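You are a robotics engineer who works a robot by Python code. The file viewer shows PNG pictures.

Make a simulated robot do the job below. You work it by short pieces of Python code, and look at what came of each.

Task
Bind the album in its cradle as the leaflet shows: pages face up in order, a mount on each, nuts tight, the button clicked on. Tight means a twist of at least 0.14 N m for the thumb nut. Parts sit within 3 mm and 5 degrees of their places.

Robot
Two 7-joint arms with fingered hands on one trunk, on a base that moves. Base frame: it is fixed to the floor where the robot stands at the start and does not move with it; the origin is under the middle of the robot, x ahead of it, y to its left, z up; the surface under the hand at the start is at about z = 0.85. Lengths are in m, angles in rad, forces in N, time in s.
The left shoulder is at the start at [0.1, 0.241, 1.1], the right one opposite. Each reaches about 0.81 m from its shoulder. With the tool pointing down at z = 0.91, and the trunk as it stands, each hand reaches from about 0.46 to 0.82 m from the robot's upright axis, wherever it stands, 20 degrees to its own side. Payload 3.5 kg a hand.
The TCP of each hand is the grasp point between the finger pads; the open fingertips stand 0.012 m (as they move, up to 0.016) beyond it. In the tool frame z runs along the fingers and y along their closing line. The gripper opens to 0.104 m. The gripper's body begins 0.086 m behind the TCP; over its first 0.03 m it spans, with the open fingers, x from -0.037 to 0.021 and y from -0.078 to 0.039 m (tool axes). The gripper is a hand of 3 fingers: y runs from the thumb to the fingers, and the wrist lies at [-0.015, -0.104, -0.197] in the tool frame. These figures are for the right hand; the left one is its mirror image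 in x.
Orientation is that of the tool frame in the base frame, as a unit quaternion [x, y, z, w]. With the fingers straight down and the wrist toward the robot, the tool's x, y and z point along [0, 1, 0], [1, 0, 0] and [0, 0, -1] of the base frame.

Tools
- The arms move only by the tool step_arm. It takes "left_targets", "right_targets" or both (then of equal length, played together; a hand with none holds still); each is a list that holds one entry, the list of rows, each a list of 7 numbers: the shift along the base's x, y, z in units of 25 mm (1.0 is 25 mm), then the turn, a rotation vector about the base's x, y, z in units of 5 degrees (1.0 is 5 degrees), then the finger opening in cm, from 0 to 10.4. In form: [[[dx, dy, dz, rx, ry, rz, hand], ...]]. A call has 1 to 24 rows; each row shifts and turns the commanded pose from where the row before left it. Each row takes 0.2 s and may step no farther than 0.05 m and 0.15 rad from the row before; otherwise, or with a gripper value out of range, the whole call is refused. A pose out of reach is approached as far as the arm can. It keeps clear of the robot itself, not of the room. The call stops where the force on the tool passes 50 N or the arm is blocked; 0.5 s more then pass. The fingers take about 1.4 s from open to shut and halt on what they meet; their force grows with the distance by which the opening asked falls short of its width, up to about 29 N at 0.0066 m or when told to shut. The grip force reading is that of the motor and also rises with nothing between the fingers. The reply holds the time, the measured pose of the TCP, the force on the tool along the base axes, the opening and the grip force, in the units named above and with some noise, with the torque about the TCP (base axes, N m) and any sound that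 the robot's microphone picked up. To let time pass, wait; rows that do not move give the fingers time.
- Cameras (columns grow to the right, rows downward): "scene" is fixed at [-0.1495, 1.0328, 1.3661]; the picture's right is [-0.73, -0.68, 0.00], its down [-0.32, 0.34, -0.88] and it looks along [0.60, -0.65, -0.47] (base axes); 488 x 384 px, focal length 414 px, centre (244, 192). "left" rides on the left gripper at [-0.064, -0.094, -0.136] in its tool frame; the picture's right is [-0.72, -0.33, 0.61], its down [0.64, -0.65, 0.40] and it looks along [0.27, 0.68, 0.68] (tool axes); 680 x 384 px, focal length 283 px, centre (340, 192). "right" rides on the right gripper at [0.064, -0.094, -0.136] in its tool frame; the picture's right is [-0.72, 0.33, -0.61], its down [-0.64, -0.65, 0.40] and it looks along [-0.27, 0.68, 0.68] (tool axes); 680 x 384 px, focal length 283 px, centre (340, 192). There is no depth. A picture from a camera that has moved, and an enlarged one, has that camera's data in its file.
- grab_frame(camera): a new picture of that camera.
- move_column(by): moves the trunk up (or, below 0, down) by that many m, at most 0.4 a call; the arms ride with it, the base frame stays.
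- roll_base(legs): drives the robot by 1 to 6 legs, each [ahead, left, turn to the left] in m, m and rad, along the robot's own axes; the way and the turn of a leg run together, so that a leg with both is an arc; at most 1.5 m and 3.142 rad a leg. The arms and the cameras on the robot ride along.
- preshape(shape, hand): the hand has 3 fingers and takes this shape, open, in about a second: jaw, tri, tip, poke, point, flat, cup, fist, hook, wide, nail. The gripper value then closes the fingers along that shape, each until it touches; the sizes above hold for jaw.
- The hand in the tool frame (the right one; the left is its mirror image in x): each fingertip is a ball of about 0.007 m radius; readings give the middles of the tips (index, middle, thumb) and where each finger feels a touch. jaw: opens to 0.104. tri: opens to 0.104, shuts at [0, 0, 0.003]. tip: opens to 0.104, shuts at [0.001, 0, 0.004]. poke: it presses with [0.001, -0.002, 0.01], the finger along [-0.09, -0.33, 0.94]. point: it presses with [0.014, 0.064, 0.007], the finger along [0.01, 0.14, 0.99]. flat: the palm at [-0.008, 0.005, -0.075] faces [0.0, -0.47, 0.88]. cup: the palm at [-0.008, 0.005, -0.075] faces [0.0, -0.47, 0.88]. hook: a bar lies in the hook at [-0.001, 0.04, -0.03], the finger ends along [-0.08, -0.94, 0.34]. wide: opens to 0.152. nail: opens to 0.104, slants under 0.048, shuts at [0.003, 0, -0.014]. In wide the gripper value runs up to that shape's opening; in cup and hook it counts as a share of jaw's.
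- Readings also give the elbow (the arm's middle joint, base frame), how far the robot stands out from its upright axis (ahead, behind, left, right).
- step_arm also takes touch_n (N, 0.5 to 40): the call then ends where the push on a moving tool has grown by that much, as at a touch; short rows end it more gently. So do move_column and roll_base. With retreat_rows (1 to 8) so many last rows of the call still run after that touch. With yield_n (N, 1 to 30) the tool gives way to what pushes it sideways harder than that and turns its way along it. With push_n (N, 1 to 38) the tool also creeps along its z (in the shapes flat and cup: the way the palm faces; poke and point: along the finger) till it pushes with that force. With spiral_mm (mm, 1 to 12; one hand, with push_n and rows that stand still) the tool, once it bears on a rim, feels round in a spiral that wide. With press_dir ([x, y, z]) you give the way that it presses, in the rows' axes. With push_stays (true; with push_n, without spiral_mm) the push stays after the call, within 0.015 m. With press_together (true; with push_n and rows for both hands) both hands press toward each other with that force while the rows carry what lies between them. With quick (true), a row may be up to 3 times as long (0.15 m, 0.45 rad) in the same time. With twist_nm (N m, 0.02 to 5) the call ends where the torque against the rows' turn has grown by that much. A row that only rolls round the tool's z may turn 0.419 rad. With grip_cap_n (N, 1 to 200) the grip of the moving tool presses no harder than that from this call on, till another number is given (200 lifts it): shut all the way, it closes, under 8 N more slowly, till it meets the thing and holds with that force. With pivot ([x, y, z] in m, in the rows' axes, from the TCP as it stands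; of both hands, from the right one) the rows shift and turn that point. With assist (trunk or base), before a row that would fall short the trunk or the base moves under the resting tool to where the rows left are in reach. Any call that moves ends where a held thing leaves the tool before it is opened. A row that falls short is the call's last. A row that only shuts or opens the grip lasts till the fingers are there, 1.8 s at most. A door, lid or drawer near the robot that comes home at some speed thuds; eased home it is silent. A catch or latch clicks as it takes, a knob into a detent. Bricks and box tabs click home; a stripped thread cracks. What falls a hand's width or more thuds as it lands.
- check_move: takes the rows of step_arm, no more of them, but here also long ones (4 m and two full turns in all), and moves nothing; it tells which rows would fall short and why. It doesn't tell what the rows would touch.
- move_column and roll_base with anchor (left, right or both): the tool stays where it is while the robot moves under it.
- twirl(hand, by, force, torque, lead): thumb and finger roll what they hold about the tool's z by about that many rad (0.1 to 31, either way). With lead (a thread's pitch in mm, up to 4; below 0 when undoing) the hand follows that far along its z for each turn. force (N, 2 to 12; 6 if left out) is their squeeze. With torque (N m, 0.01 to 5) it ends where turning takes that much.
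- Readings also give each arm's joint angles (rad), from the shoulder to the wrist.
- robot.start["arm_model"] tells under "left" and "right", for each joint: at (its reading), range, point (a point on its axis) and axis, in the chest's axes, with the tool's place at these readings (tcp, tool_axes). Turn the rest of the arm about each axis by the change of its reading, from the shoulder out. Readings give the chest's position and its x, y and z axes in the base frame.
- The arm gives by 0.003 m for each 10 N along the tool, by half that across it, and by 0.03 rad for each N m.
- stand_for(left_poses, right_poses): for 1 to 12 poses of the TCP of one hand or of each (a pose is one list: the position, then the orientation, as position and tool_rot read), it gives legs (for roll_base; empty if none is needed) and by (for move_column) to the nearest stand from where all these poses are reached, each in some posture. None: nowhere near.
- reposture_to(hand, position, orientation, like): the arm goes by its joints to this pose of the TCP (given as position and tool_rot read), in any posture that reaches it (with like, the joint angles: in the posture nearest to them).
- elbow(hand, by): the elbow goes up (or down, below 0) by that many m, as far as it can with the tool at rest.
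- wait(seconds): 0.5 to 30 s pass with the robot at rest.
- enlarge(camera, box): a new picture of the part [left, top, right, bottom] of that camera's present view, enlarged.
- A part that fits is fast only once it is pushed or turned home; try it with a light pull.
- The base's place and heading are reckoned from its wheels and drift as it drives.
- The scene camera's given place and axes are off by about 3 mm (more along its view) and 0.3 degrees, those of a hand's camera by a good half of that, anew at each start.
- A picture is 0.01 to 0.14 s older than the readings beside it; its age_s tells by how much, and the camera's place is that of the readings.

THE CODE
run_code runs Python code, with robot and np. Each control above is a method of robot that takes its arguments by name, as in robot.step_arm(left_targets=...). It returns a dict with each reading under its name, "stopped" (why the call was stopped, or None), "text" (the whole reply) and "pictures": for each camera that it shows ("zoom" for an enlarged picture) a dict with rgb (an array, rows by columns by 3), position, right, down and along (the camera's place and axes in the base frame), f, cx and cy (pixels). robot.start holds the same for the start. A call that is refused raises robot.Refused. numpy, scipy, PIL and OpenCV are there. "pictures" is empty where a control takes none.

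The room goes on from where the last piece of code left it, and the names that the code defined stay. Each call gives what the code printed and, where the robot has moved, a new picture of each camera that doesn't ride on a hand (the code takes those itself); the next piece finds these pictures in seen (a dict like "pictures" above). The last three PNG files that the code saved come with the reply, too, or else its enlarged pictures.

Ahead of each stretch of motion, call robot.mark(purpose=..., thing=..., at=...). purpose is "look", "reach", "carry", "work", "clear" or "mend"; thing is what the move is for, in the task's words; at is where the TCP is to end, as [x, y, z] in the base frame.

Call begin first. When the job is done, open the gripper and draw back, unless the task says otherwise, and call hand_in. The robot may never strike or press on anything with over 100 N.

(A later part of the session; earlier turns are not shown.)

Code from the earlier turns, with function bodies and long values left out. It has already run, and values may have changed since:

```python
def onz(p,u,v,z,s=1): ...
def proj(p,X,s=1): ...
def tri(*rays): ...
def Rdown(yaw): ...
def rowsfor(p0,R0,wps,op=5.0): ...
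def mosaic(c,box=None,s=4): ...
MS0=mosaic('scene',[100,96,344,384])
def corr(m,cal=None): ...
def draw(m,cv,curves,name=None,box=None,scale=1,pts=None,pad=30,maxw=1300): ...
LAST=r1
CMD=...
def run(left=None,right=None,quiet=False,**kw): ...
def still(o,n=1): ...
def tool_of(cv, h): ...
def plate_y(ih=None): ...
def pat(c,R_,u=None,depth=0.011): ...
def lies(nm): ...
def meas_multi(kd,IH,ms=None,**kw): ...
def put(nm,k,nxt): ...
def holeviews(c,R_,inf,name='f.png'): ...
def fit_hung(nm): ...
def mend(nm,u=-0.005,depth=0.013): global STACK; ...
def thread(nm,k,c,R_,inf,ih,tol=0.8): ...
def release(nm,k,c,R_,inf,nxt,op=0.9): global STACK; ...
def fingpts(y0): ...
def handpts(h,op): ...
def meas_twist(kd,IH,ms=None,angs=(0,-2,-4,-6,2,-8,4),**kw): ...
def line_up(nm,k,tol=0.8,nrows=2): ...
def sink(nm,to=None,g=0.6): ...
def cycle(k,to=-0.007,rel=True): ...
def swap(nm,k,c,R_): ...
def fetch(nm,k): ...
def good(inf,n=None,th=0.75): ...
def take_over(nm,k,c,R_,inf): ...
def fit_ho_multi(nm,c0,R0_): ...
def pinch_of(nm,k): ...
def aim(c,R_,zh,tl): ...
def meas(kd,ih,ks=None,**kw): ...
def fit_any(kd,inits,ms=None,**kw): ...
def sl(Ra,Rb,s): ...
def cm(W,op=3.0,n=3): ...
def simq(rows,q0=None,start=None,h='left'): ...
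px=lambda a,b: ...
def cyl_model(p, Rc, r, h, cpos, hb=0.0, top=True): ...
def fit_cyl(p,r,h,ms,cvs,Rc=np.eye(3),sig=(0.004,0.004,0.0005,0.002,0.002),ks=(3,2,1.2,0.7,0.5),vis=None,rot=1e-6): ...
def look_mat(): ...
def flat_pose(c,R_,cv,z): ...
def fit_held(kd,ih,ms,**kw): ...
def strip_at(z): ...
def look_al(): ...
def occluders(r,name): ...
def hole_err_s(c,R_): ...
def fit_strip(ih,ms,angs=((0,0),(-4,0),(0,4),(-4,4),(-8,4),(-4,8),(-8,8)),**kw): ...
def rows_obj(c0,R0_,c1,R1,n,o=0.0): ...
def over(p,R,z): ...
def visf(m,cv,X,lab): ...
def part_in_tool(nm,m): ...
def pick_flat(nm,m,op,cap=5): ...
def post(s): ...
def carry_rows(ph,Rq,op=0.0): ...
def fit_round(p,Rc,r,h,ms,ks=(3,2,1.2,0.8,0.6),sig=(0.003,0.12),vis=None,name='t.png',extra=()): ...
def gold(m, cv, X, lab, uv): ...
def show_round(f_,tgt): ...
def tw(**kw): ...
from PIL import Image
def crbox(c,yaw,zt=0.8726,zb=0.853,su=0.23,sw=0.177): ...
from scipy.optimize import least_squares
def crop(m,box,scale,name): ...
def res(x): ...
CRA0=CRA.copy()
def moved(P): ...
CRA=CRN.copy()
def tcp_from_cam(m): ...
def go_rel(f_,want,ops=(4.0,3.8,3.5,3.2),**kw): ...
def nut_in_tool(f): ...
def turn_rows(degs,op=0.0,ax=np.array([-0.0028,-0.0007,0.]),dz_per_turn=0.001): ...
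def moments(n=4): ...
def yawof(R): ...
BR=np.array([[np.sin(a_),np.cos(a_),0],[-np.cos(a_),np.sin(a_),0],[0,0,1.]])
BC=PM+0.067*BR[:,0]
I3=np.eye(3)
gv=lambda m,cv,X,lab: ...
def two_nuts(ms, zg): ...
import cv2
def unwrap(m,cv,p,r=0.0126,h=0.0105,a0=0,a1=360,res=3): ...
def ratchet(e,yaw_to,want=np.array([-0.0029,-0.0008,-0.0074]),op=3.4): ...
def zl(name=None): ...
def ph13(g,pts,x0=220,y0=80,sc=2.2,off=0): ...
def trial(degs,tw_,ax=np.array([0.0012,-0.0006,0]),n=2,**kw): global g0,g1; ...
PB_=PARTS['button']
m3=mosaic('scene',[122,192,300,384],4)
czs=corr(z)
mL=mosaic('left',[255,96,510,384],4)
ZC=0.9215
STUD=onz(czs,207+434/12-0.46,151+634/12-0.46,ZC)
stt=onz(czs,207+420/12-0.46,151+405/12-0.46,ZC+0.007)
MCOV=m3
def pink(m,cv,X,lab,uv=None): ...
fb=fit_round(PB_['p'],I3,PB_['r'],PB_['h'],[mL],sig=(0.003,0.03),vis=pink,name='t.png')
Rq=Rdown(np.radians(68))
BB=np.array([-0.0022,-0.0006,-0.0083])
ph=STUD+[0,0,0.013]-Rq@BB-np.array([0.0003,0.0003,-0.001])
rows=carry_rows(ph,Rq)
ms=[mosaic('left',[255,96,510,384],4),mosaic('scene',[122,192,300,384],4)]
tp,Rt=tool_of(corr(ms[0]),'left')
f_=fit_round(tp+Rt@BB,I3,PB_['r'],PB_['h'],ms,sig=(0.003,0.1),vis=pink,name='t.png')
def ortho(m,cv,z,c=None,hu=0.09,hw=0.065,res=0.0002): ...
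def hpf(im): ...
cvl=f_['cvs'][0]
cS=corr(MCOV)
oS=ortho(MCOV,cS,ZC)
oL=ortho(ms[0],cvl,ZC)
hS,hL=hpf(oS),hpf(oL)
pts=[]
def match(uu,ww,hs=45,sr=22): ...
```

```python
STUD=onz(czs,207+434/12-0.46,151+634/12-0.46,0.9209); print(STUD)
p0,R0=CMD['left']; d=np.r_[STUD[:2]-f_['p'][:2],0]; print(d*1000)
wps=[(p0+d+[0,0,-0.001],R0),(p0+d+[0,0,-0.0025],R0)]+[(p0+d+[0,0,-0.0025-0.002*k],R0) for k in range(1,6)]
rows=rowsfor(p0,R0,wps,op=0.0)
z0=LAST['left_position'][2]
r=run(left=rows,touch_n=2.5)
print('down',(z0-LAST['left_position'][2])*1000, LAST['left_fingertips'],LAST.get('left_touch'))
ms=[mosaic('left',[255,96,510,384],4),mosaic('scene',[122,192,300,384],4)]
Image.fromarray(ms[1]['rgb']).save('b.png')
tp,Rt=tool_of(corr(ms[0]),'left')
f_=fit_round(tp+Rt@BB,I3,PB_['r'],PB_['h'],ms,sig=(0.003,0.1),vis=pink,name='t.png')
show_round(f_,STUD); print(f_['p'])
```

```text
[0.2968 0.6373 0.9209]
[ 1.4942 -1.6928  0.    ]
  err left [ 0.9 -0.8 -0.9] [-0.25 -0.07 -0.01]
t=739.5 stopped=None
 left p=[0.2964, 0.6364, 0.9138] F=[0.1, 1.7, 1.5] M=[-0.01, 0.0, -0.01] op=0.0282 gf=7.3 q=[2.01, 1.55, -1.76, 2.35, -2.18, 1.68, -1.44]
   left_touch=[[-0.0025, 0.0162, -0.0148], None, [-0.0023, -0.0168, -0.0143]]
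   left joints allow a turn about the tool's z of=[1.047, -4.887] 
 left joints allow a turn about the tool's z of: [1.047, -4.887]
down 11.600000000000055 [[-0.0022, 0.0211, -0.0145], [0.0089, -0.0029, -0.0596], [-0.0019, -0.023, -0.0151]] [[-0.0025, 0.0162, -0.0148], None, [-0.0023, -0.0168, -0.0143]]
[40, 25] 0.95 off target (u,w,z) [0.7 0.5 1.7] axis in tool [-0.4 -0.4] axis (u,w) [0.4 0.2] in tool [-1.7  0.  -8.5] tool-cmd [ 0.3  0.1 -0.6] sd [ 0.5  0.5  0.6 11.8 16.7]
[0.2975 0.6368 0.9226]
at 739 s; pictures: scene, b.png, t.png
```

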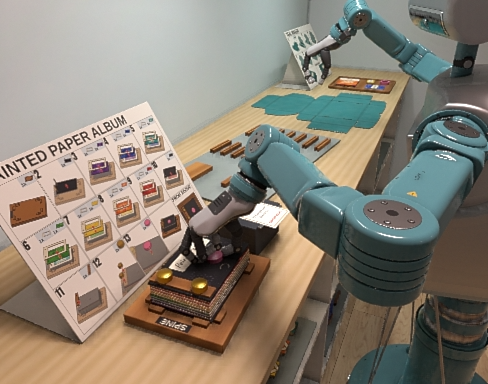

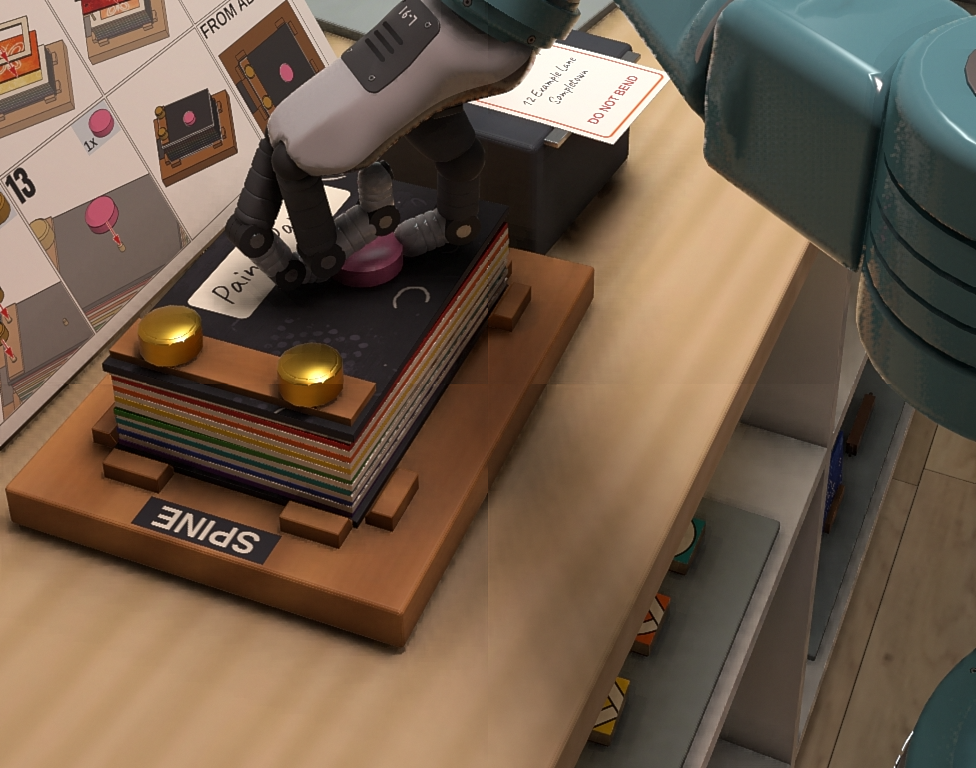

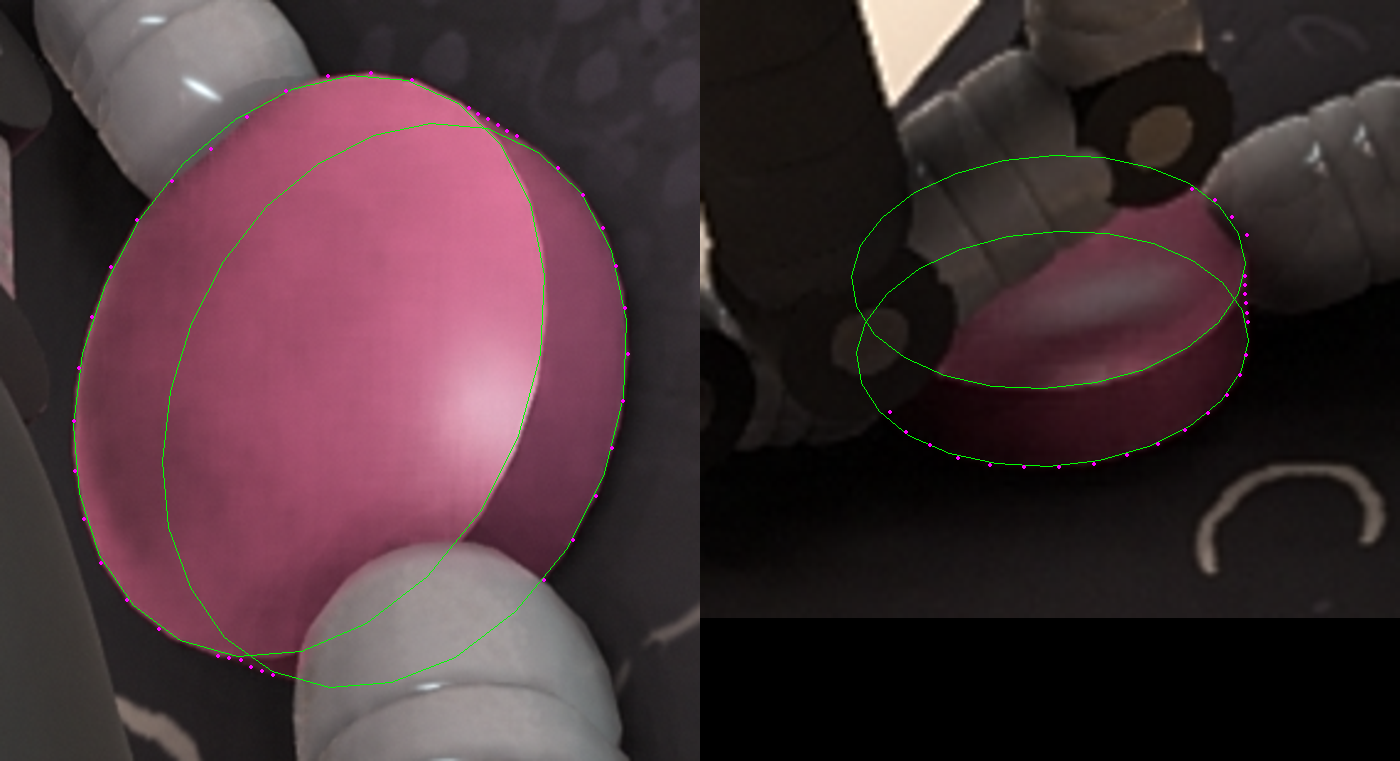

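```python
p0,R0=CMD['left']; e=nut_in_tool(f_); d=R0@(e-np.array([-0.0027,-0.0005,e[2]])); print(d*1000)
rows=np.array(still(4.1,1)+list(rowsfor(p0,R0,[(p0+[0,0,0.007],R0),(p0+d*0.6+[0,0,0.0145],R0),(p0+d+[0,0,0.017],R0)],op=4.1))+still(0.0,1))
rows[3,6]=3.6
robot.mark(purpose='work',thing='button',at=[float(v) for v in p0+d+[0,0,0.010]])
r=run(left=rows.tolist(),grip_cap_n=15)
print(LAST['left_fingertips'],LAST.get('left_touch'))
ms=[mosaic('left',[255,96,510,384],4),mosaic('scene',[122,192,300,384],4)]
Image.fromarray(ms[1]['rgb']).save('b.png');Image.fromarray(ms[0]['rgb']).save('a.png')
f1=fit_round(f_['p'],I3,PB_['r'],PB_['h'],ms,sig=(0.003,0.1),vis=pink,name='t.png')
show_round(f1,STUD); print(f1['p']); MB1=ms[1]
```

```text
[-0.7043  0.85    0.    ]
  err left [ 0.6  0.5 -1.5] [-0.34  0.07 -0.01]
t=743.5 stopped=None
 left p=[0.2954, 0.6386, 0.9302] F=[-0.8, -0.4, -0.7] M=[0.0, -0.02, -0.01] op=0.0 gf=3.2 q=[2.03, 1.55, -1.72, 2.35, -2.14, 1.72, -1.48]
   left joints allow a turn about the tool's z of=[1.047, -4.887] 
 left joints allow a turn about the tool's z of: [1.047, -4.887]
[[-0.0039, 0.0038, -0.0128], [0.0086, -0.0033, -0.0467], [-0.0029, -0.0082, -0.0145]] None
[24, 33] 0.96 off target (u,w,z) [0.4 0.4 2.2] axis in tool [ 0.6 -0.3] axis (u,w) [-0.4 -0.5] in tool [-2.8 -0.7  7.2] tool-cmd [ 0.2  0.7 -1.4] sd [ 0.6  0.5  0.6 20.3 23.7]
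[0.2973 0.6371 0.9231]
at 744 s; pictures: scene, b.png, a.png, t.png
```

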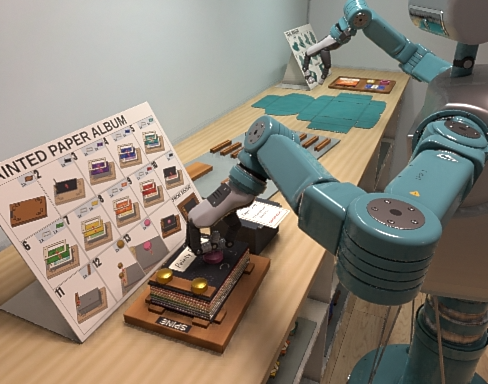

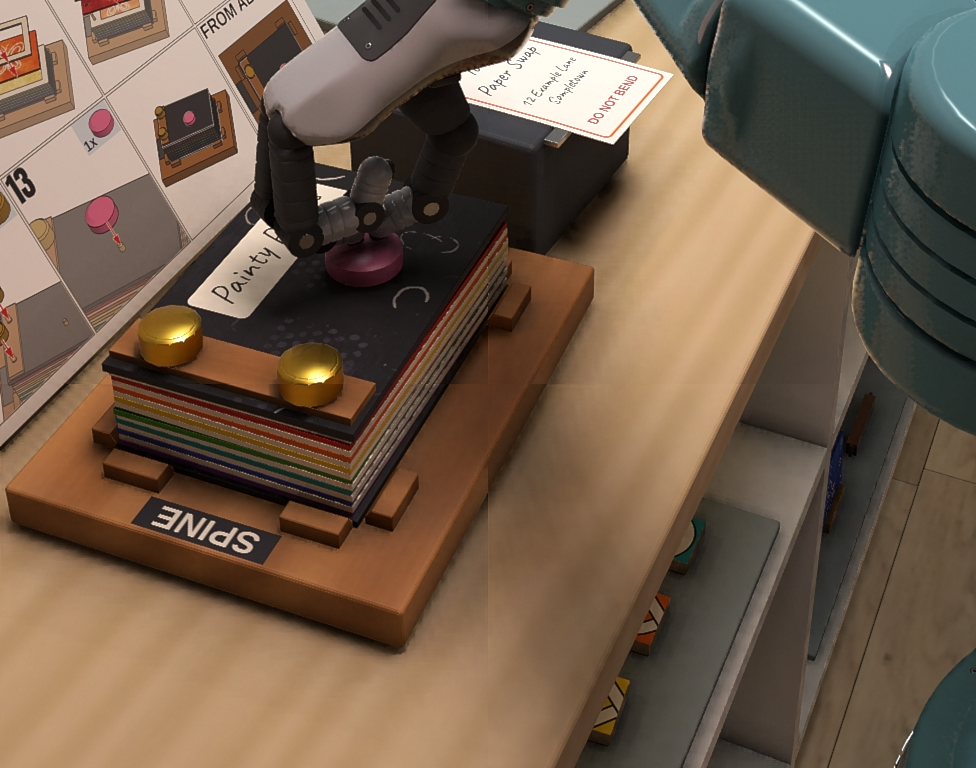

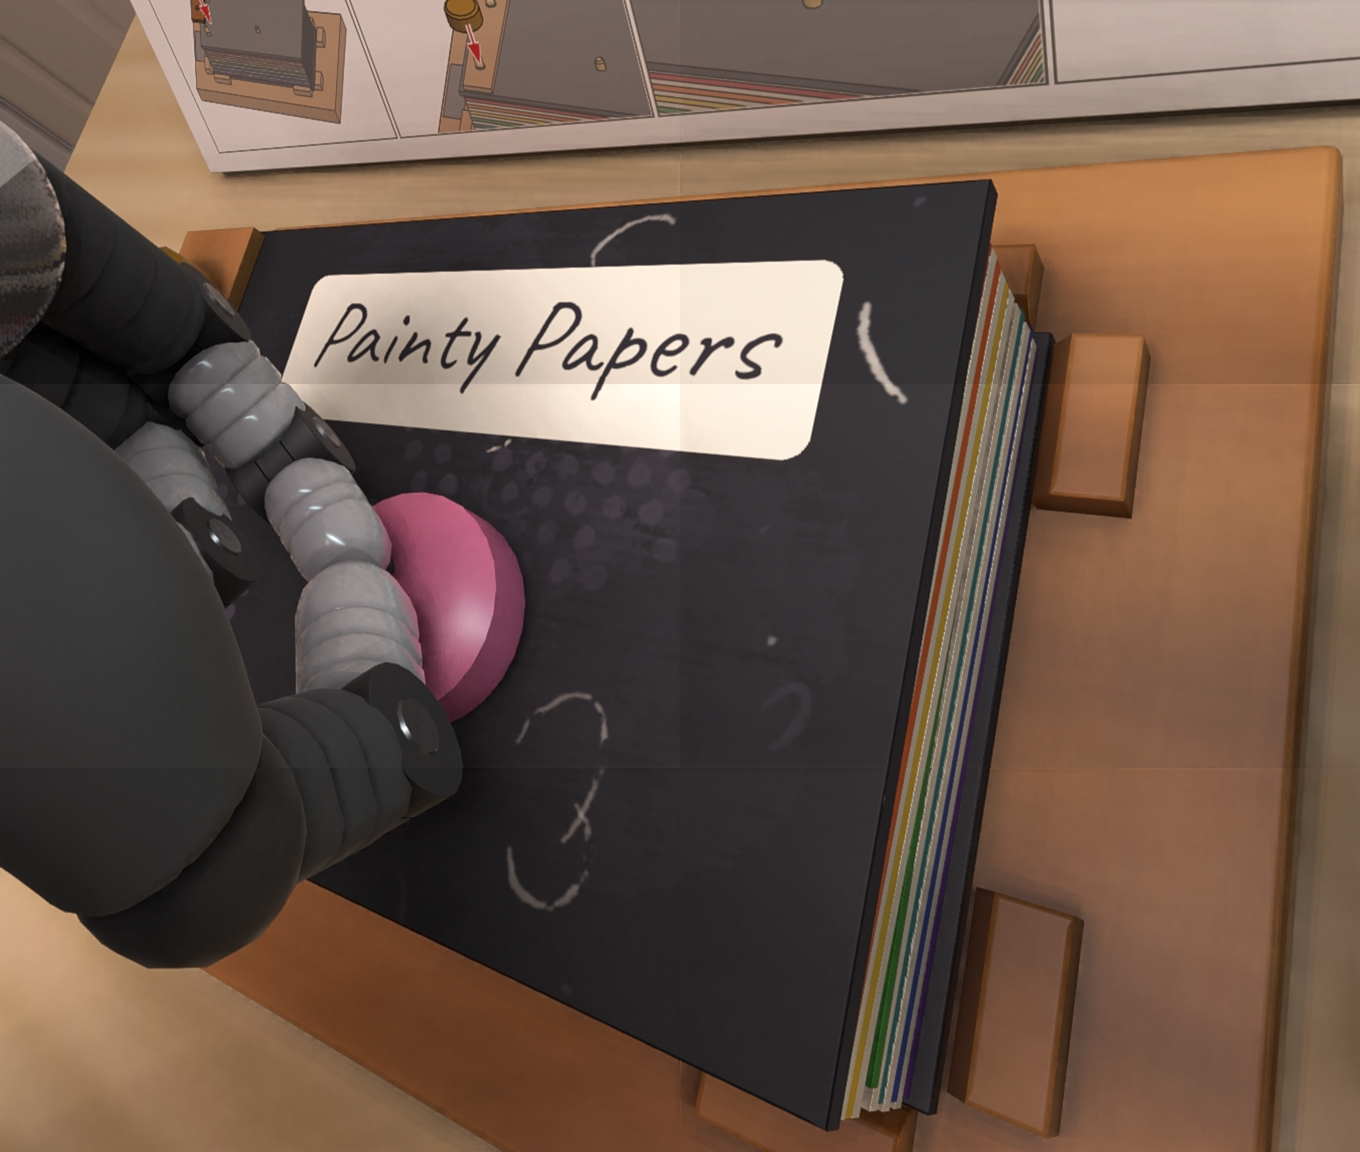

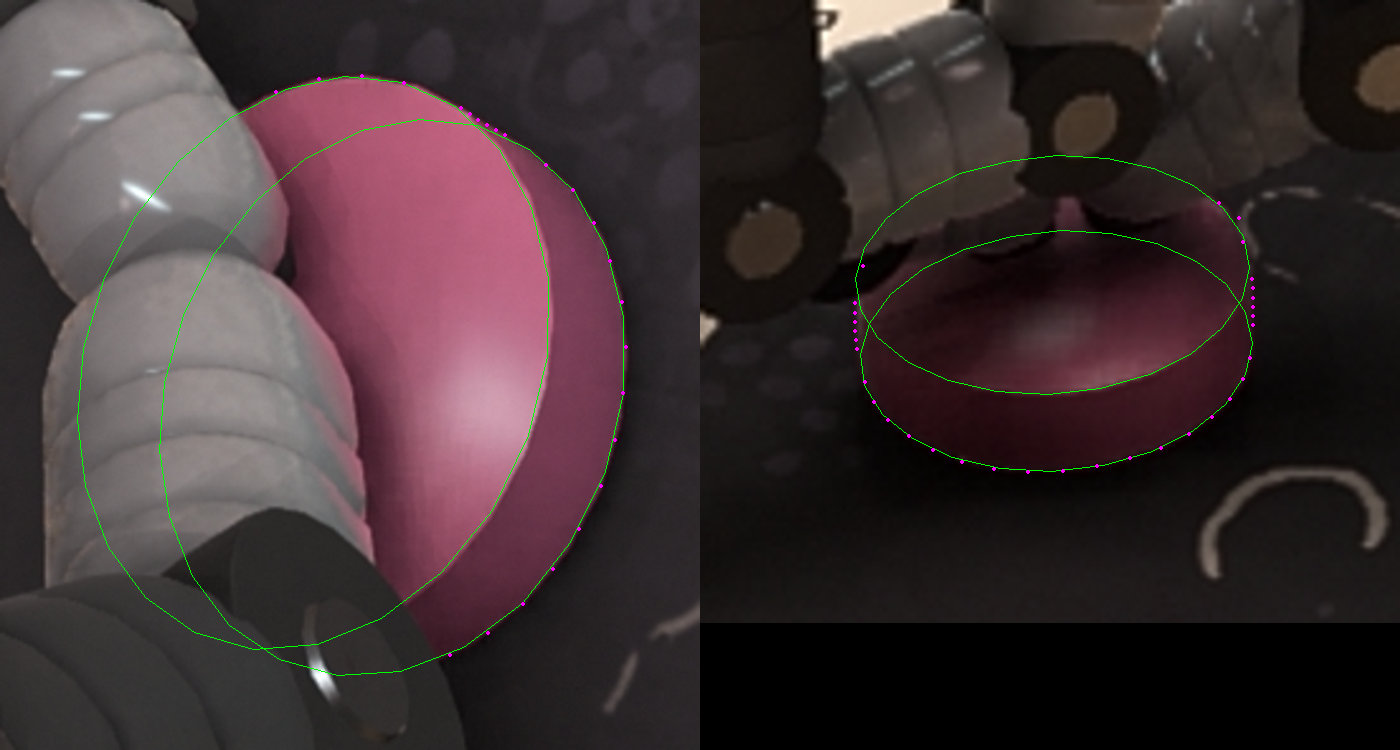

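```python
p0,R0=CMD['left']
rows=list(rowsfor(p0,R0,[(p0+[0,0,-0.002],R0)],op=0.0))+still(0.0,7)
r=run(left=rows,push_n=20)
print('\n'.join(l for l in LAST['text'].split('\n') if not l.startswith(('right','chest','trunk','robot','stands'))))
ms=[mosaic('left',[255,96,510,384],4),mosaic('scene',[122,192,300,384],4)]
Image.fromarray(ms[1]['rgb']).save('b.png');Image.fromarray(ms[0]['rgb']).save('a.png')
f2b=fit_round(f1['p']-[0,0,0.001],I3,PB_['r'],PB_['h'],ms,sig=(0.003,0.1),vis=pink,name='t.png')
show_round(f2b,STUD); print(f2b['p'])
```

```text
(cmd reset) left [ 1.8589  0.2165 -5.4   ] [ 0.4093 -0.8965  0.0991]
t=745.3 stopped=None
 left p=[0.2967, 0.6383, 0.9243] F=[-2.8, 2.0, 20.6] M=[0.01, -0.19, 0.0] op=0.0 gf=15.0 q=[2.01, 1.56, -1.73, 2.35, -2.18, 1.69, -1.46]
   left_mean force=[-1.18, 1.51, 18.2]
   left_touch=[[-0.0051, 0.0014, -0.0098], None, None]
   left joints allow a turn about the tool's z of=[1.047, -4.887] 
 left joints allow a turn about the tool's z of: [1.047, -4.887]
heard: snap
time: 745.3
left_position: [0.2967, 0.6383, 0.9243]
left_tool_rot: [0.19, 0.982, 0.005, 0.007]
left_contact_force: [-2.8, 2.0, 20.6]
left_mean force: [-1.18, 1.51, 18.2]
left_moment: [0.01, -0.19, 0.0]
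left_opening: 0.0
left_finger_force: 15.0
left_shape: nail
left_fingertips: [[-0.0041, 0.0032, -0.0153], [0.009, -0.002, -0.0588], [-0.0032, -0.007, -0.0157]]
left_touch: [[-0.0051, 0.0014, -0.0098], -, -]
left_joint angles: [2.007, 1.56, -1.73, 2.351, -2.18, 1.689, -1.457]
left_elbow: [-0.0107, 0.6691, 1.1086]
left joints allow a turn about the tool's z of: [1.047, -4.887]
heard: snap
[23, 29] 1.0 off target (u,w,z) [-0.1  0.3  1.2] axis in tool [-0.3  1. ] axis (u,w) [-0.6 -0.1] in tool [-2.1 -1.6  2.5] tool-cmd [-1.1  1.5  0.3] sd [ 0.6  0.5  0.6 22.8 24.9]
[0.297  0.6375 0.9221]
at 745 s; pictures: scene, b.png, a.png, t.png
```

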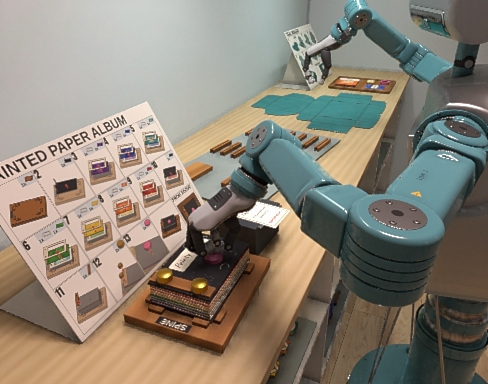

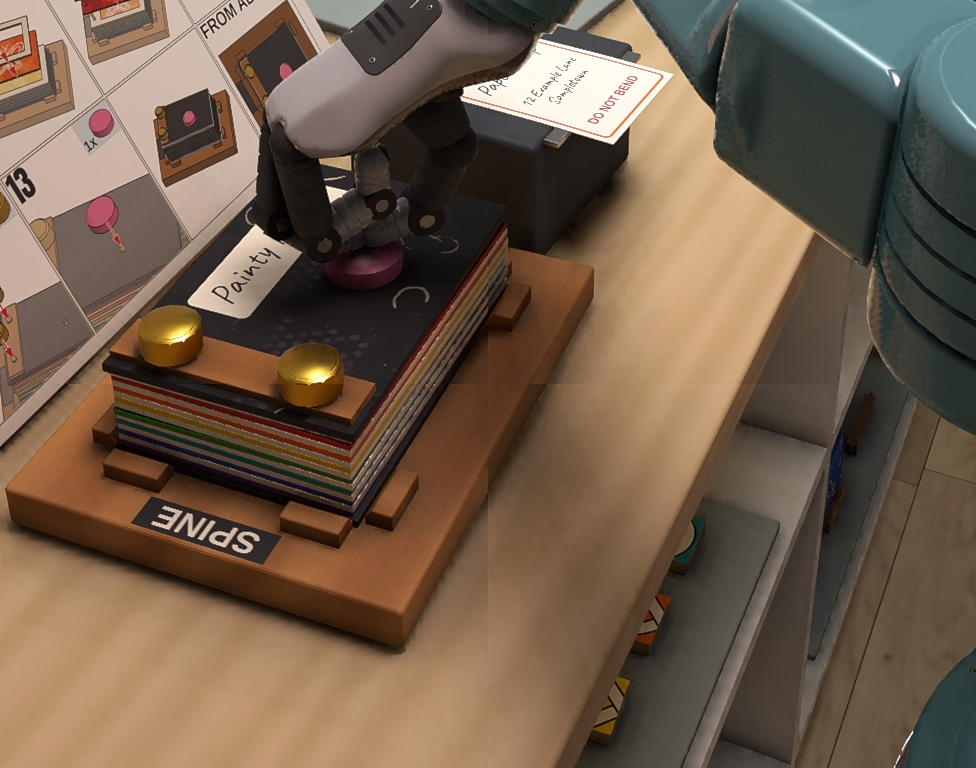

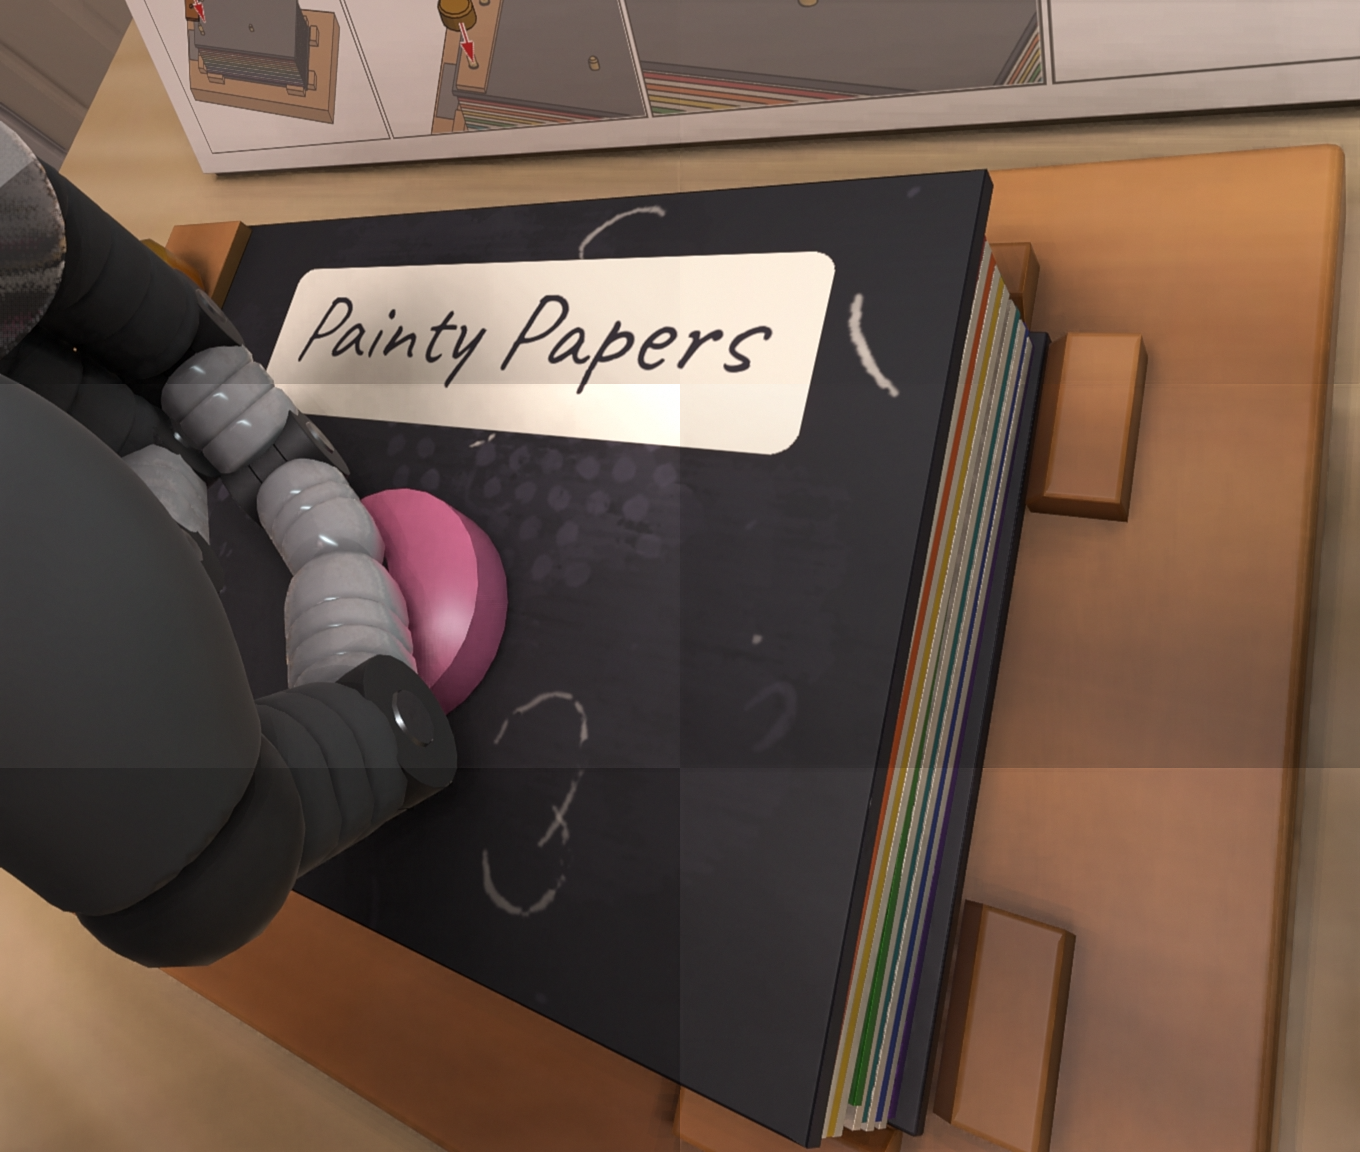

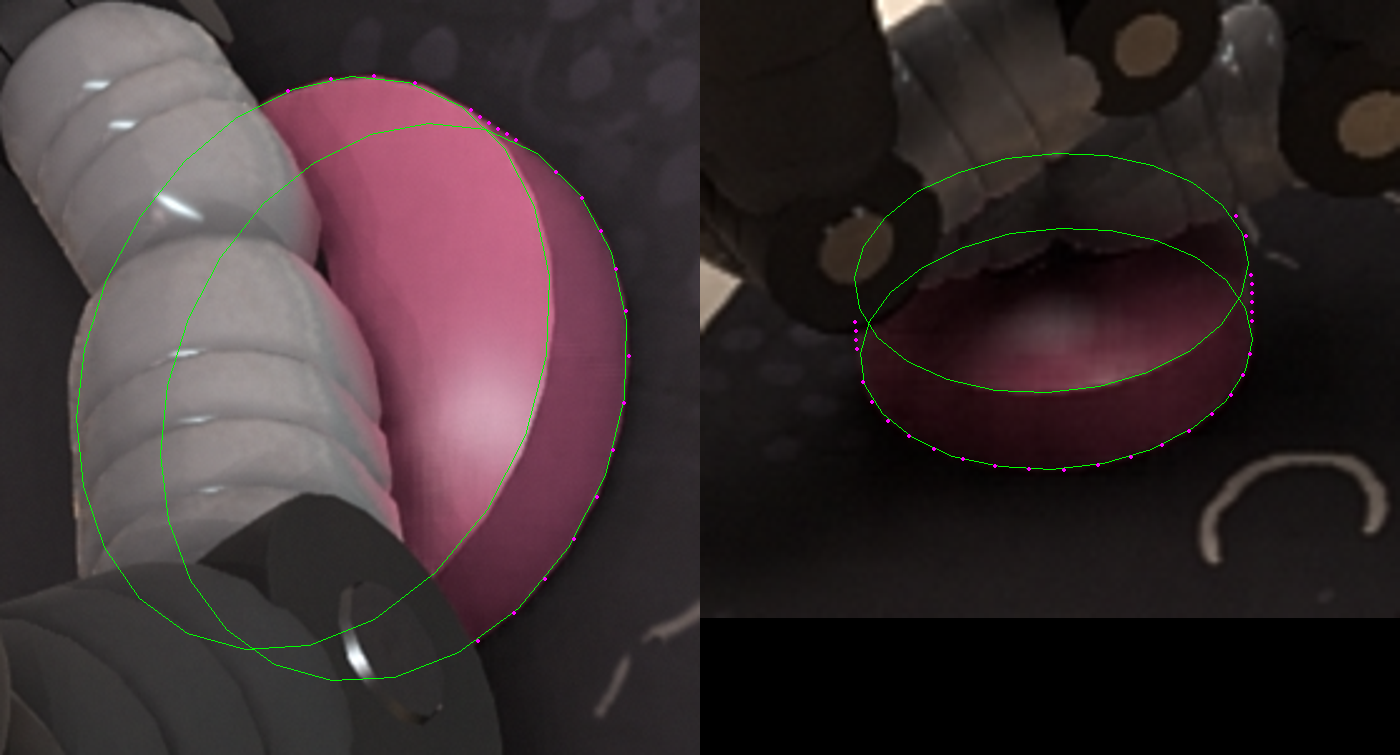

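```python
p0,R0=CMD['left']; Rn=Rdown(np.radians(68))
pt=p0+[-0.004,-0.012,0.06]
rows=np.array(rowsfor(p0,R0,[(p0+[0,0,0.006],R0),(p0+[0,0,0.018],Rn),(p0+[-0.001,-0.004,0.036],Rn),(p0+[-0.003,-0.009,0.052],Rn),(pt,Rn)],op=0.0)); rows[:,6]=[0,0.5,2.0,3.0,3.5]
robot.mark(purpose='clear',thing='button',at=[float(v) for v in pt])
r=run(left=rows.tolist())
MLF=mosaic('left',[255,96,680,384],4); MSF=mosaic('scene',[100,192,300,384],4)
Image.fromarray(MLF['rgb']).save('a.png'); Image.fromarray(MSF['rgb']).save('b.png')
```

```text
(cmd reset) left [ -2.6   0.7 -10.3] [-0.8591  0.9839  0.0991]
t=746.8 stopped=None
 left p=[0.2901, 0.627, 0.974] F=[1.3, -0.2, 0.2] M=[-0.02, 0.0, 0.03] op=0.0334 gf=0.0 q=[2.09, 1.52, -1.6, 2.35, -2.0, 1.85, -1.51]
   left joints allow a turn about the tool's z of=[1.047, -4.887] 
 left joints allow a turn about the tool's z of: [1.047, -4.887]
at 747 s; pictures: scene, b.png
```

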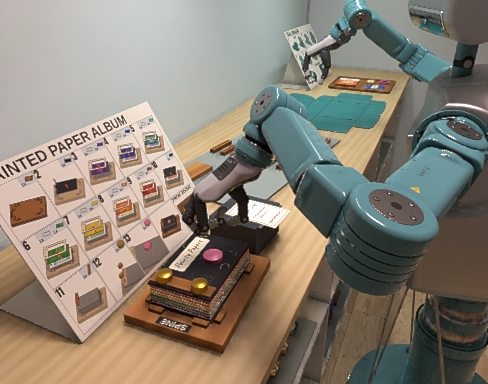

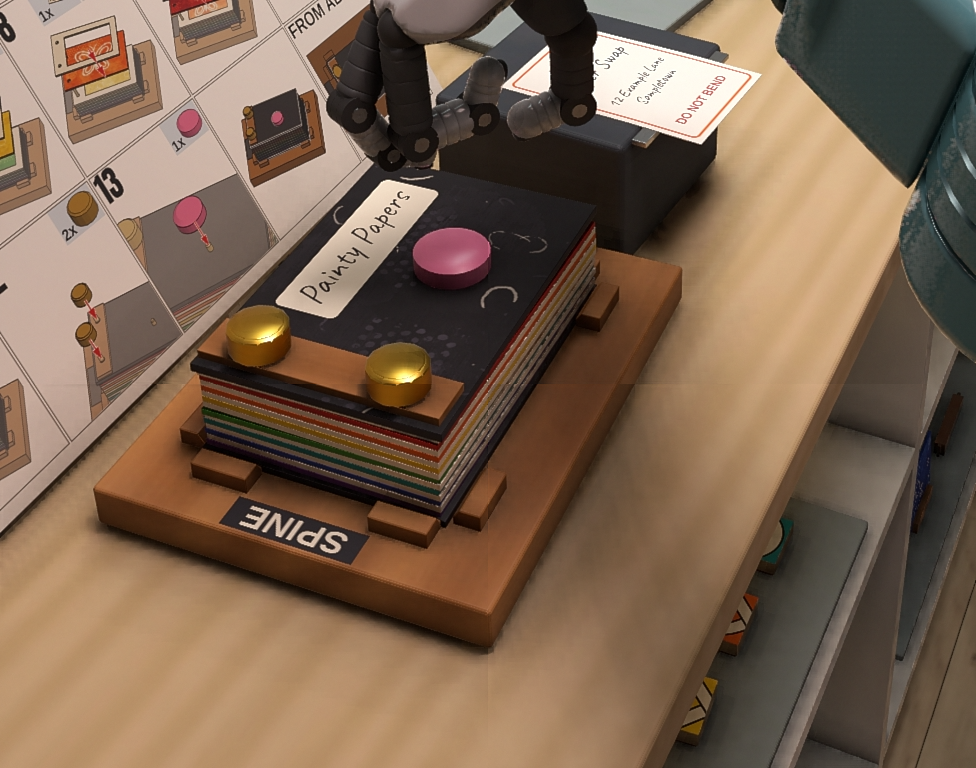

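```python
print(MLF['rgb'].shape)
im=Image.fromarray(MLF['rgb']); im.resize((im.width*2//3,im.height*2//3),Image.LANCZOS).save('a2.png')
# orthophotos in the cradle's plane
cL=corr(MLF); cS=corr(MSF)
print(CRA)
```

```text
(1152, 2040, 3)
[0.3046 0.6567 0.8726 0.3678 0.0832 0.0582 0.0116 0.0532 0.0791 0.0282 0.0539]
at 747 s; pictures: a2.png
```

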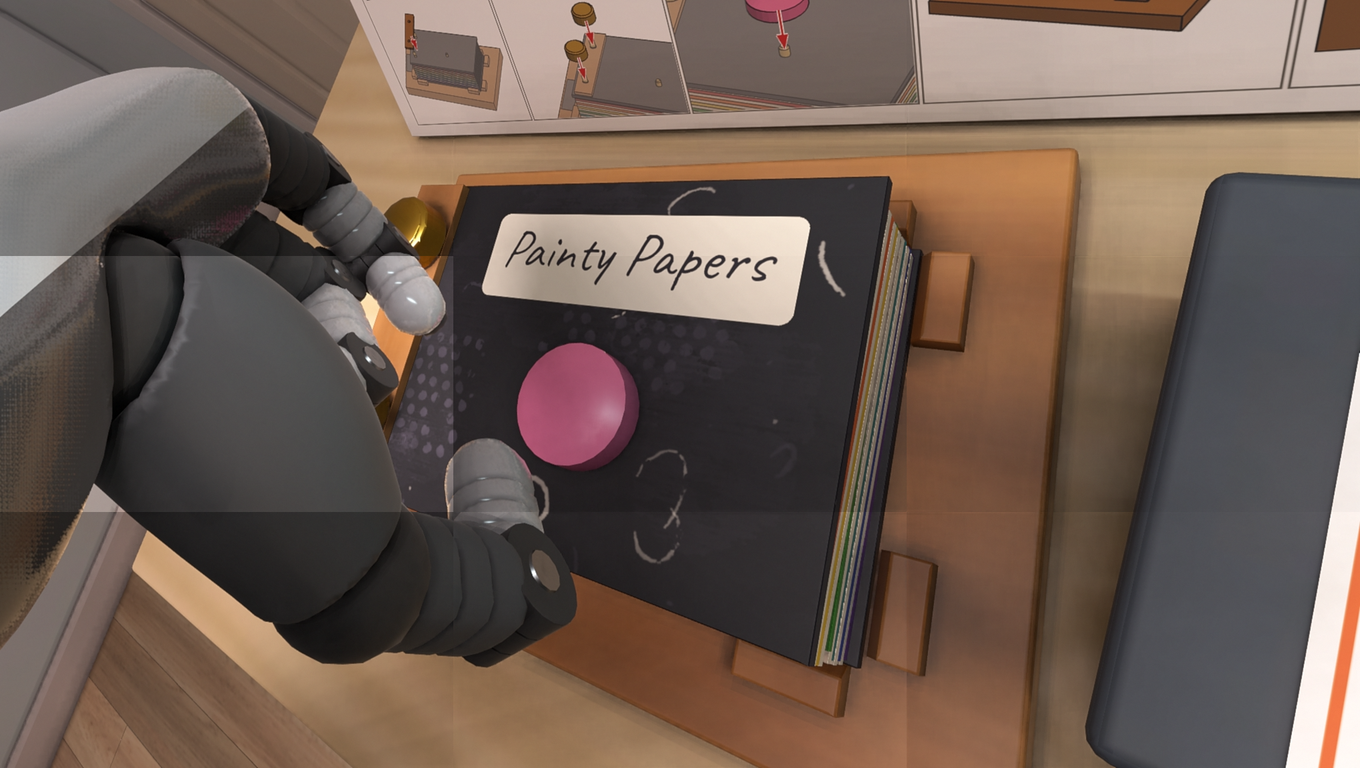

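```python
def frame(c):
    y=c[3]; return np.array([[np.sin(y),np.cos(y),0],[-np.cos(y),np.sin(y),0],[0,0,1.]])
def ortho2(m,cv,cr,z,hu=0.125,hw=0.098,res=0.0002):
    Rr=frame(cr); u=np.arange(-hu,hu,res); w=np.arange(hw,-hw,-res)
    X=np.r_[cr[:2],z]+u[None,:,None]*Rr[:,0]+w[:,None,None]*Rr[:,1]
    uv=proj(cv,X.reshape(-1,3)).reshape(len(w),len(u),2).astype(np.float32)
    return cv2.remap(m['rgb'],uv[...,0],uv[...,1],cv2.INTER_CUBIC)
def match2(hA,hB,uu,ww,hs=45,sr=16,hu=0.125,hw=0.098):
    x=int((uu+hu)/0.0002); y=int((hw-ww)/0.0002)
    T=hA[y-hs:y+hs,x-hs:x+hs]; S_=hB[y-hs-sr:y+hs+sr,x-hs-sr:x+hs+sr]
    R_m=cv2.matchTemplate(S_,T,cv2.TM_CCOEFF_NORMED); _,mx,_,l=cv2.minMaxLoc(R_m)
    def sub(a,b,c): return 0.5*(a-c)/(a-2*b+c)
    if not(0<l[0]<2*sr and 0<l[1]<2*sr): return None
    return (l[0]+sub(*R_m[l[1],l[0]-1:l[0]+2])-sr)*0.2,-(l[1]+sub(*R_m[l[1]-1:l[1]+2,l[0]])-sr)*0.2,mx
CRF=CRA.copy(); o0=ortho2(MS0,corr(MS0),CRA0,0.8726,hu=0.135,hw=0.11); h0=hpf(o0)
for it in range(2):
    o1=ortho2(MSF,cS,CRF,0.8726,hu=0.135,hw=0.11); h1=hpf(o1); Ms_=[]
    for uu,ww in [(-0.105,-0.02),(-0.105,0.0),(-0.105,0.02),(-0.113,-0.087),(0.113,-0.087),(-0.113,0.087),(-0.09,-0.05),(-0.075,-0.068),(0.06,-0.068)]:
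        mm=match2(h0,h1,uu,ww,hu=0.135,hw=0.11)
        if mm and mm[2]>0.6: Ms_.append((uu*1000,ww*1000,*mm))
    Ms_=np.array(Ms_); 
    sol=least_squares(lambda x:np.r_[x[0]-x[2]*Ms_[:,1]-Ms_[:,2],x[1]+x[2]*Ms_[:,0]-Ms_[:,3]],[0,0,0],loss='soft_l1',f_scale=0.2).x
    print(Ms_.round(2),sol[:2],np.degrees(sol[2]))
    CRF[:2]+=(frame(CRF)@np.r_[sol[:2]/1000,0])[:2]; CRF[3]+=sol[2]
print(CRF[:4], 'shift from start',(CRF[:2]-CRA0[:2])*1000,np.degrees(CRF[3]-CRA0[3]))
o1=ortho2(MSF,cS,CRF,0.8726,hu=0.135,hw=0.11)
Image.fromarray(np.hstack([o0,o1])).resize((1350,550),Image.LANCZOS).save('o.png')
RF_=frame(CRF)
def rect(z,su,sw,du=0,dw=0,yaw=0):
    c,s_=np.cos(yaw),np.sin(yaw)
    return np.array([np.r_[CRF[:2],z]+RF_@np.array([du+c*a*su/2-s_*b*sw/2,dw+s_*a*su/2+c*b*sw/2,0]) for a,b in ((-1,-1),(1,-1),(1,1),(-1,1),(-1,-1))])
cs=[rect(0.8726,0.164,0.114),rect(0.8766,0.164,0.114),rect(0.9215,0.164,0.114),rect(0.9175,0.164,0.114)]
draw(MSF,cS,cs,name='a.png',scale=3,maxw=1500)
draw(MLF,cL,cs+[rect(0.8726,0.23,0.177),rect(0.8726,0.1664,0.1164)],name='b.png',scale=1.2,maxw=1500)
```

```text
[[-105.    -20.      0.02    1.33    1.  ]
 [-105.      0.      0.08    1.33    0.99]
 [-105.     20.      0.14    1.34    0.99]
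 [-113.    -87.     -0.36    1.67    0.94]
 [ 113.    -87.      0.11    1.22    0.94]
 [-113.     87.      0.02    1.59    0.65]
 [ -90.    -50.     -0.15    1.06    0.8 ]
 [ -75.    -68.      0.01    1.08    0.94]
 [  60.    -68.     -0.08    0.66    0.87]] [0.028  1.1759] -0.08448309021079702
[[-105.    -20.      0.01    0.      1.  ]
 [-105.      0.      0.04    0.      1.  ]
 [-105.     20.      0.09    0.01    0.99]
 [-113.    -87.     -0.26    0.33    0.95]
 [ 113.    -87.      0.26    0.17    0.94]
 [-113.     87.     -0.17    0.2     0.66]
 [ -90.    -50.     -0.12   -0.24    0.8 ]
 [ -75.    -68.      0.07   -0.21    0.94]
 [  60.    -68.     -0.01   -0.43    0.88]] [-0.0048 -0.0054] -2.2210622579381795e-05
[0.3057 0.6571 0.8726 0.3663] shift from start [  0.8114 -11.8342] 3.215773378028793
at 747 s; pictures: o.png, a.png, b.png
```

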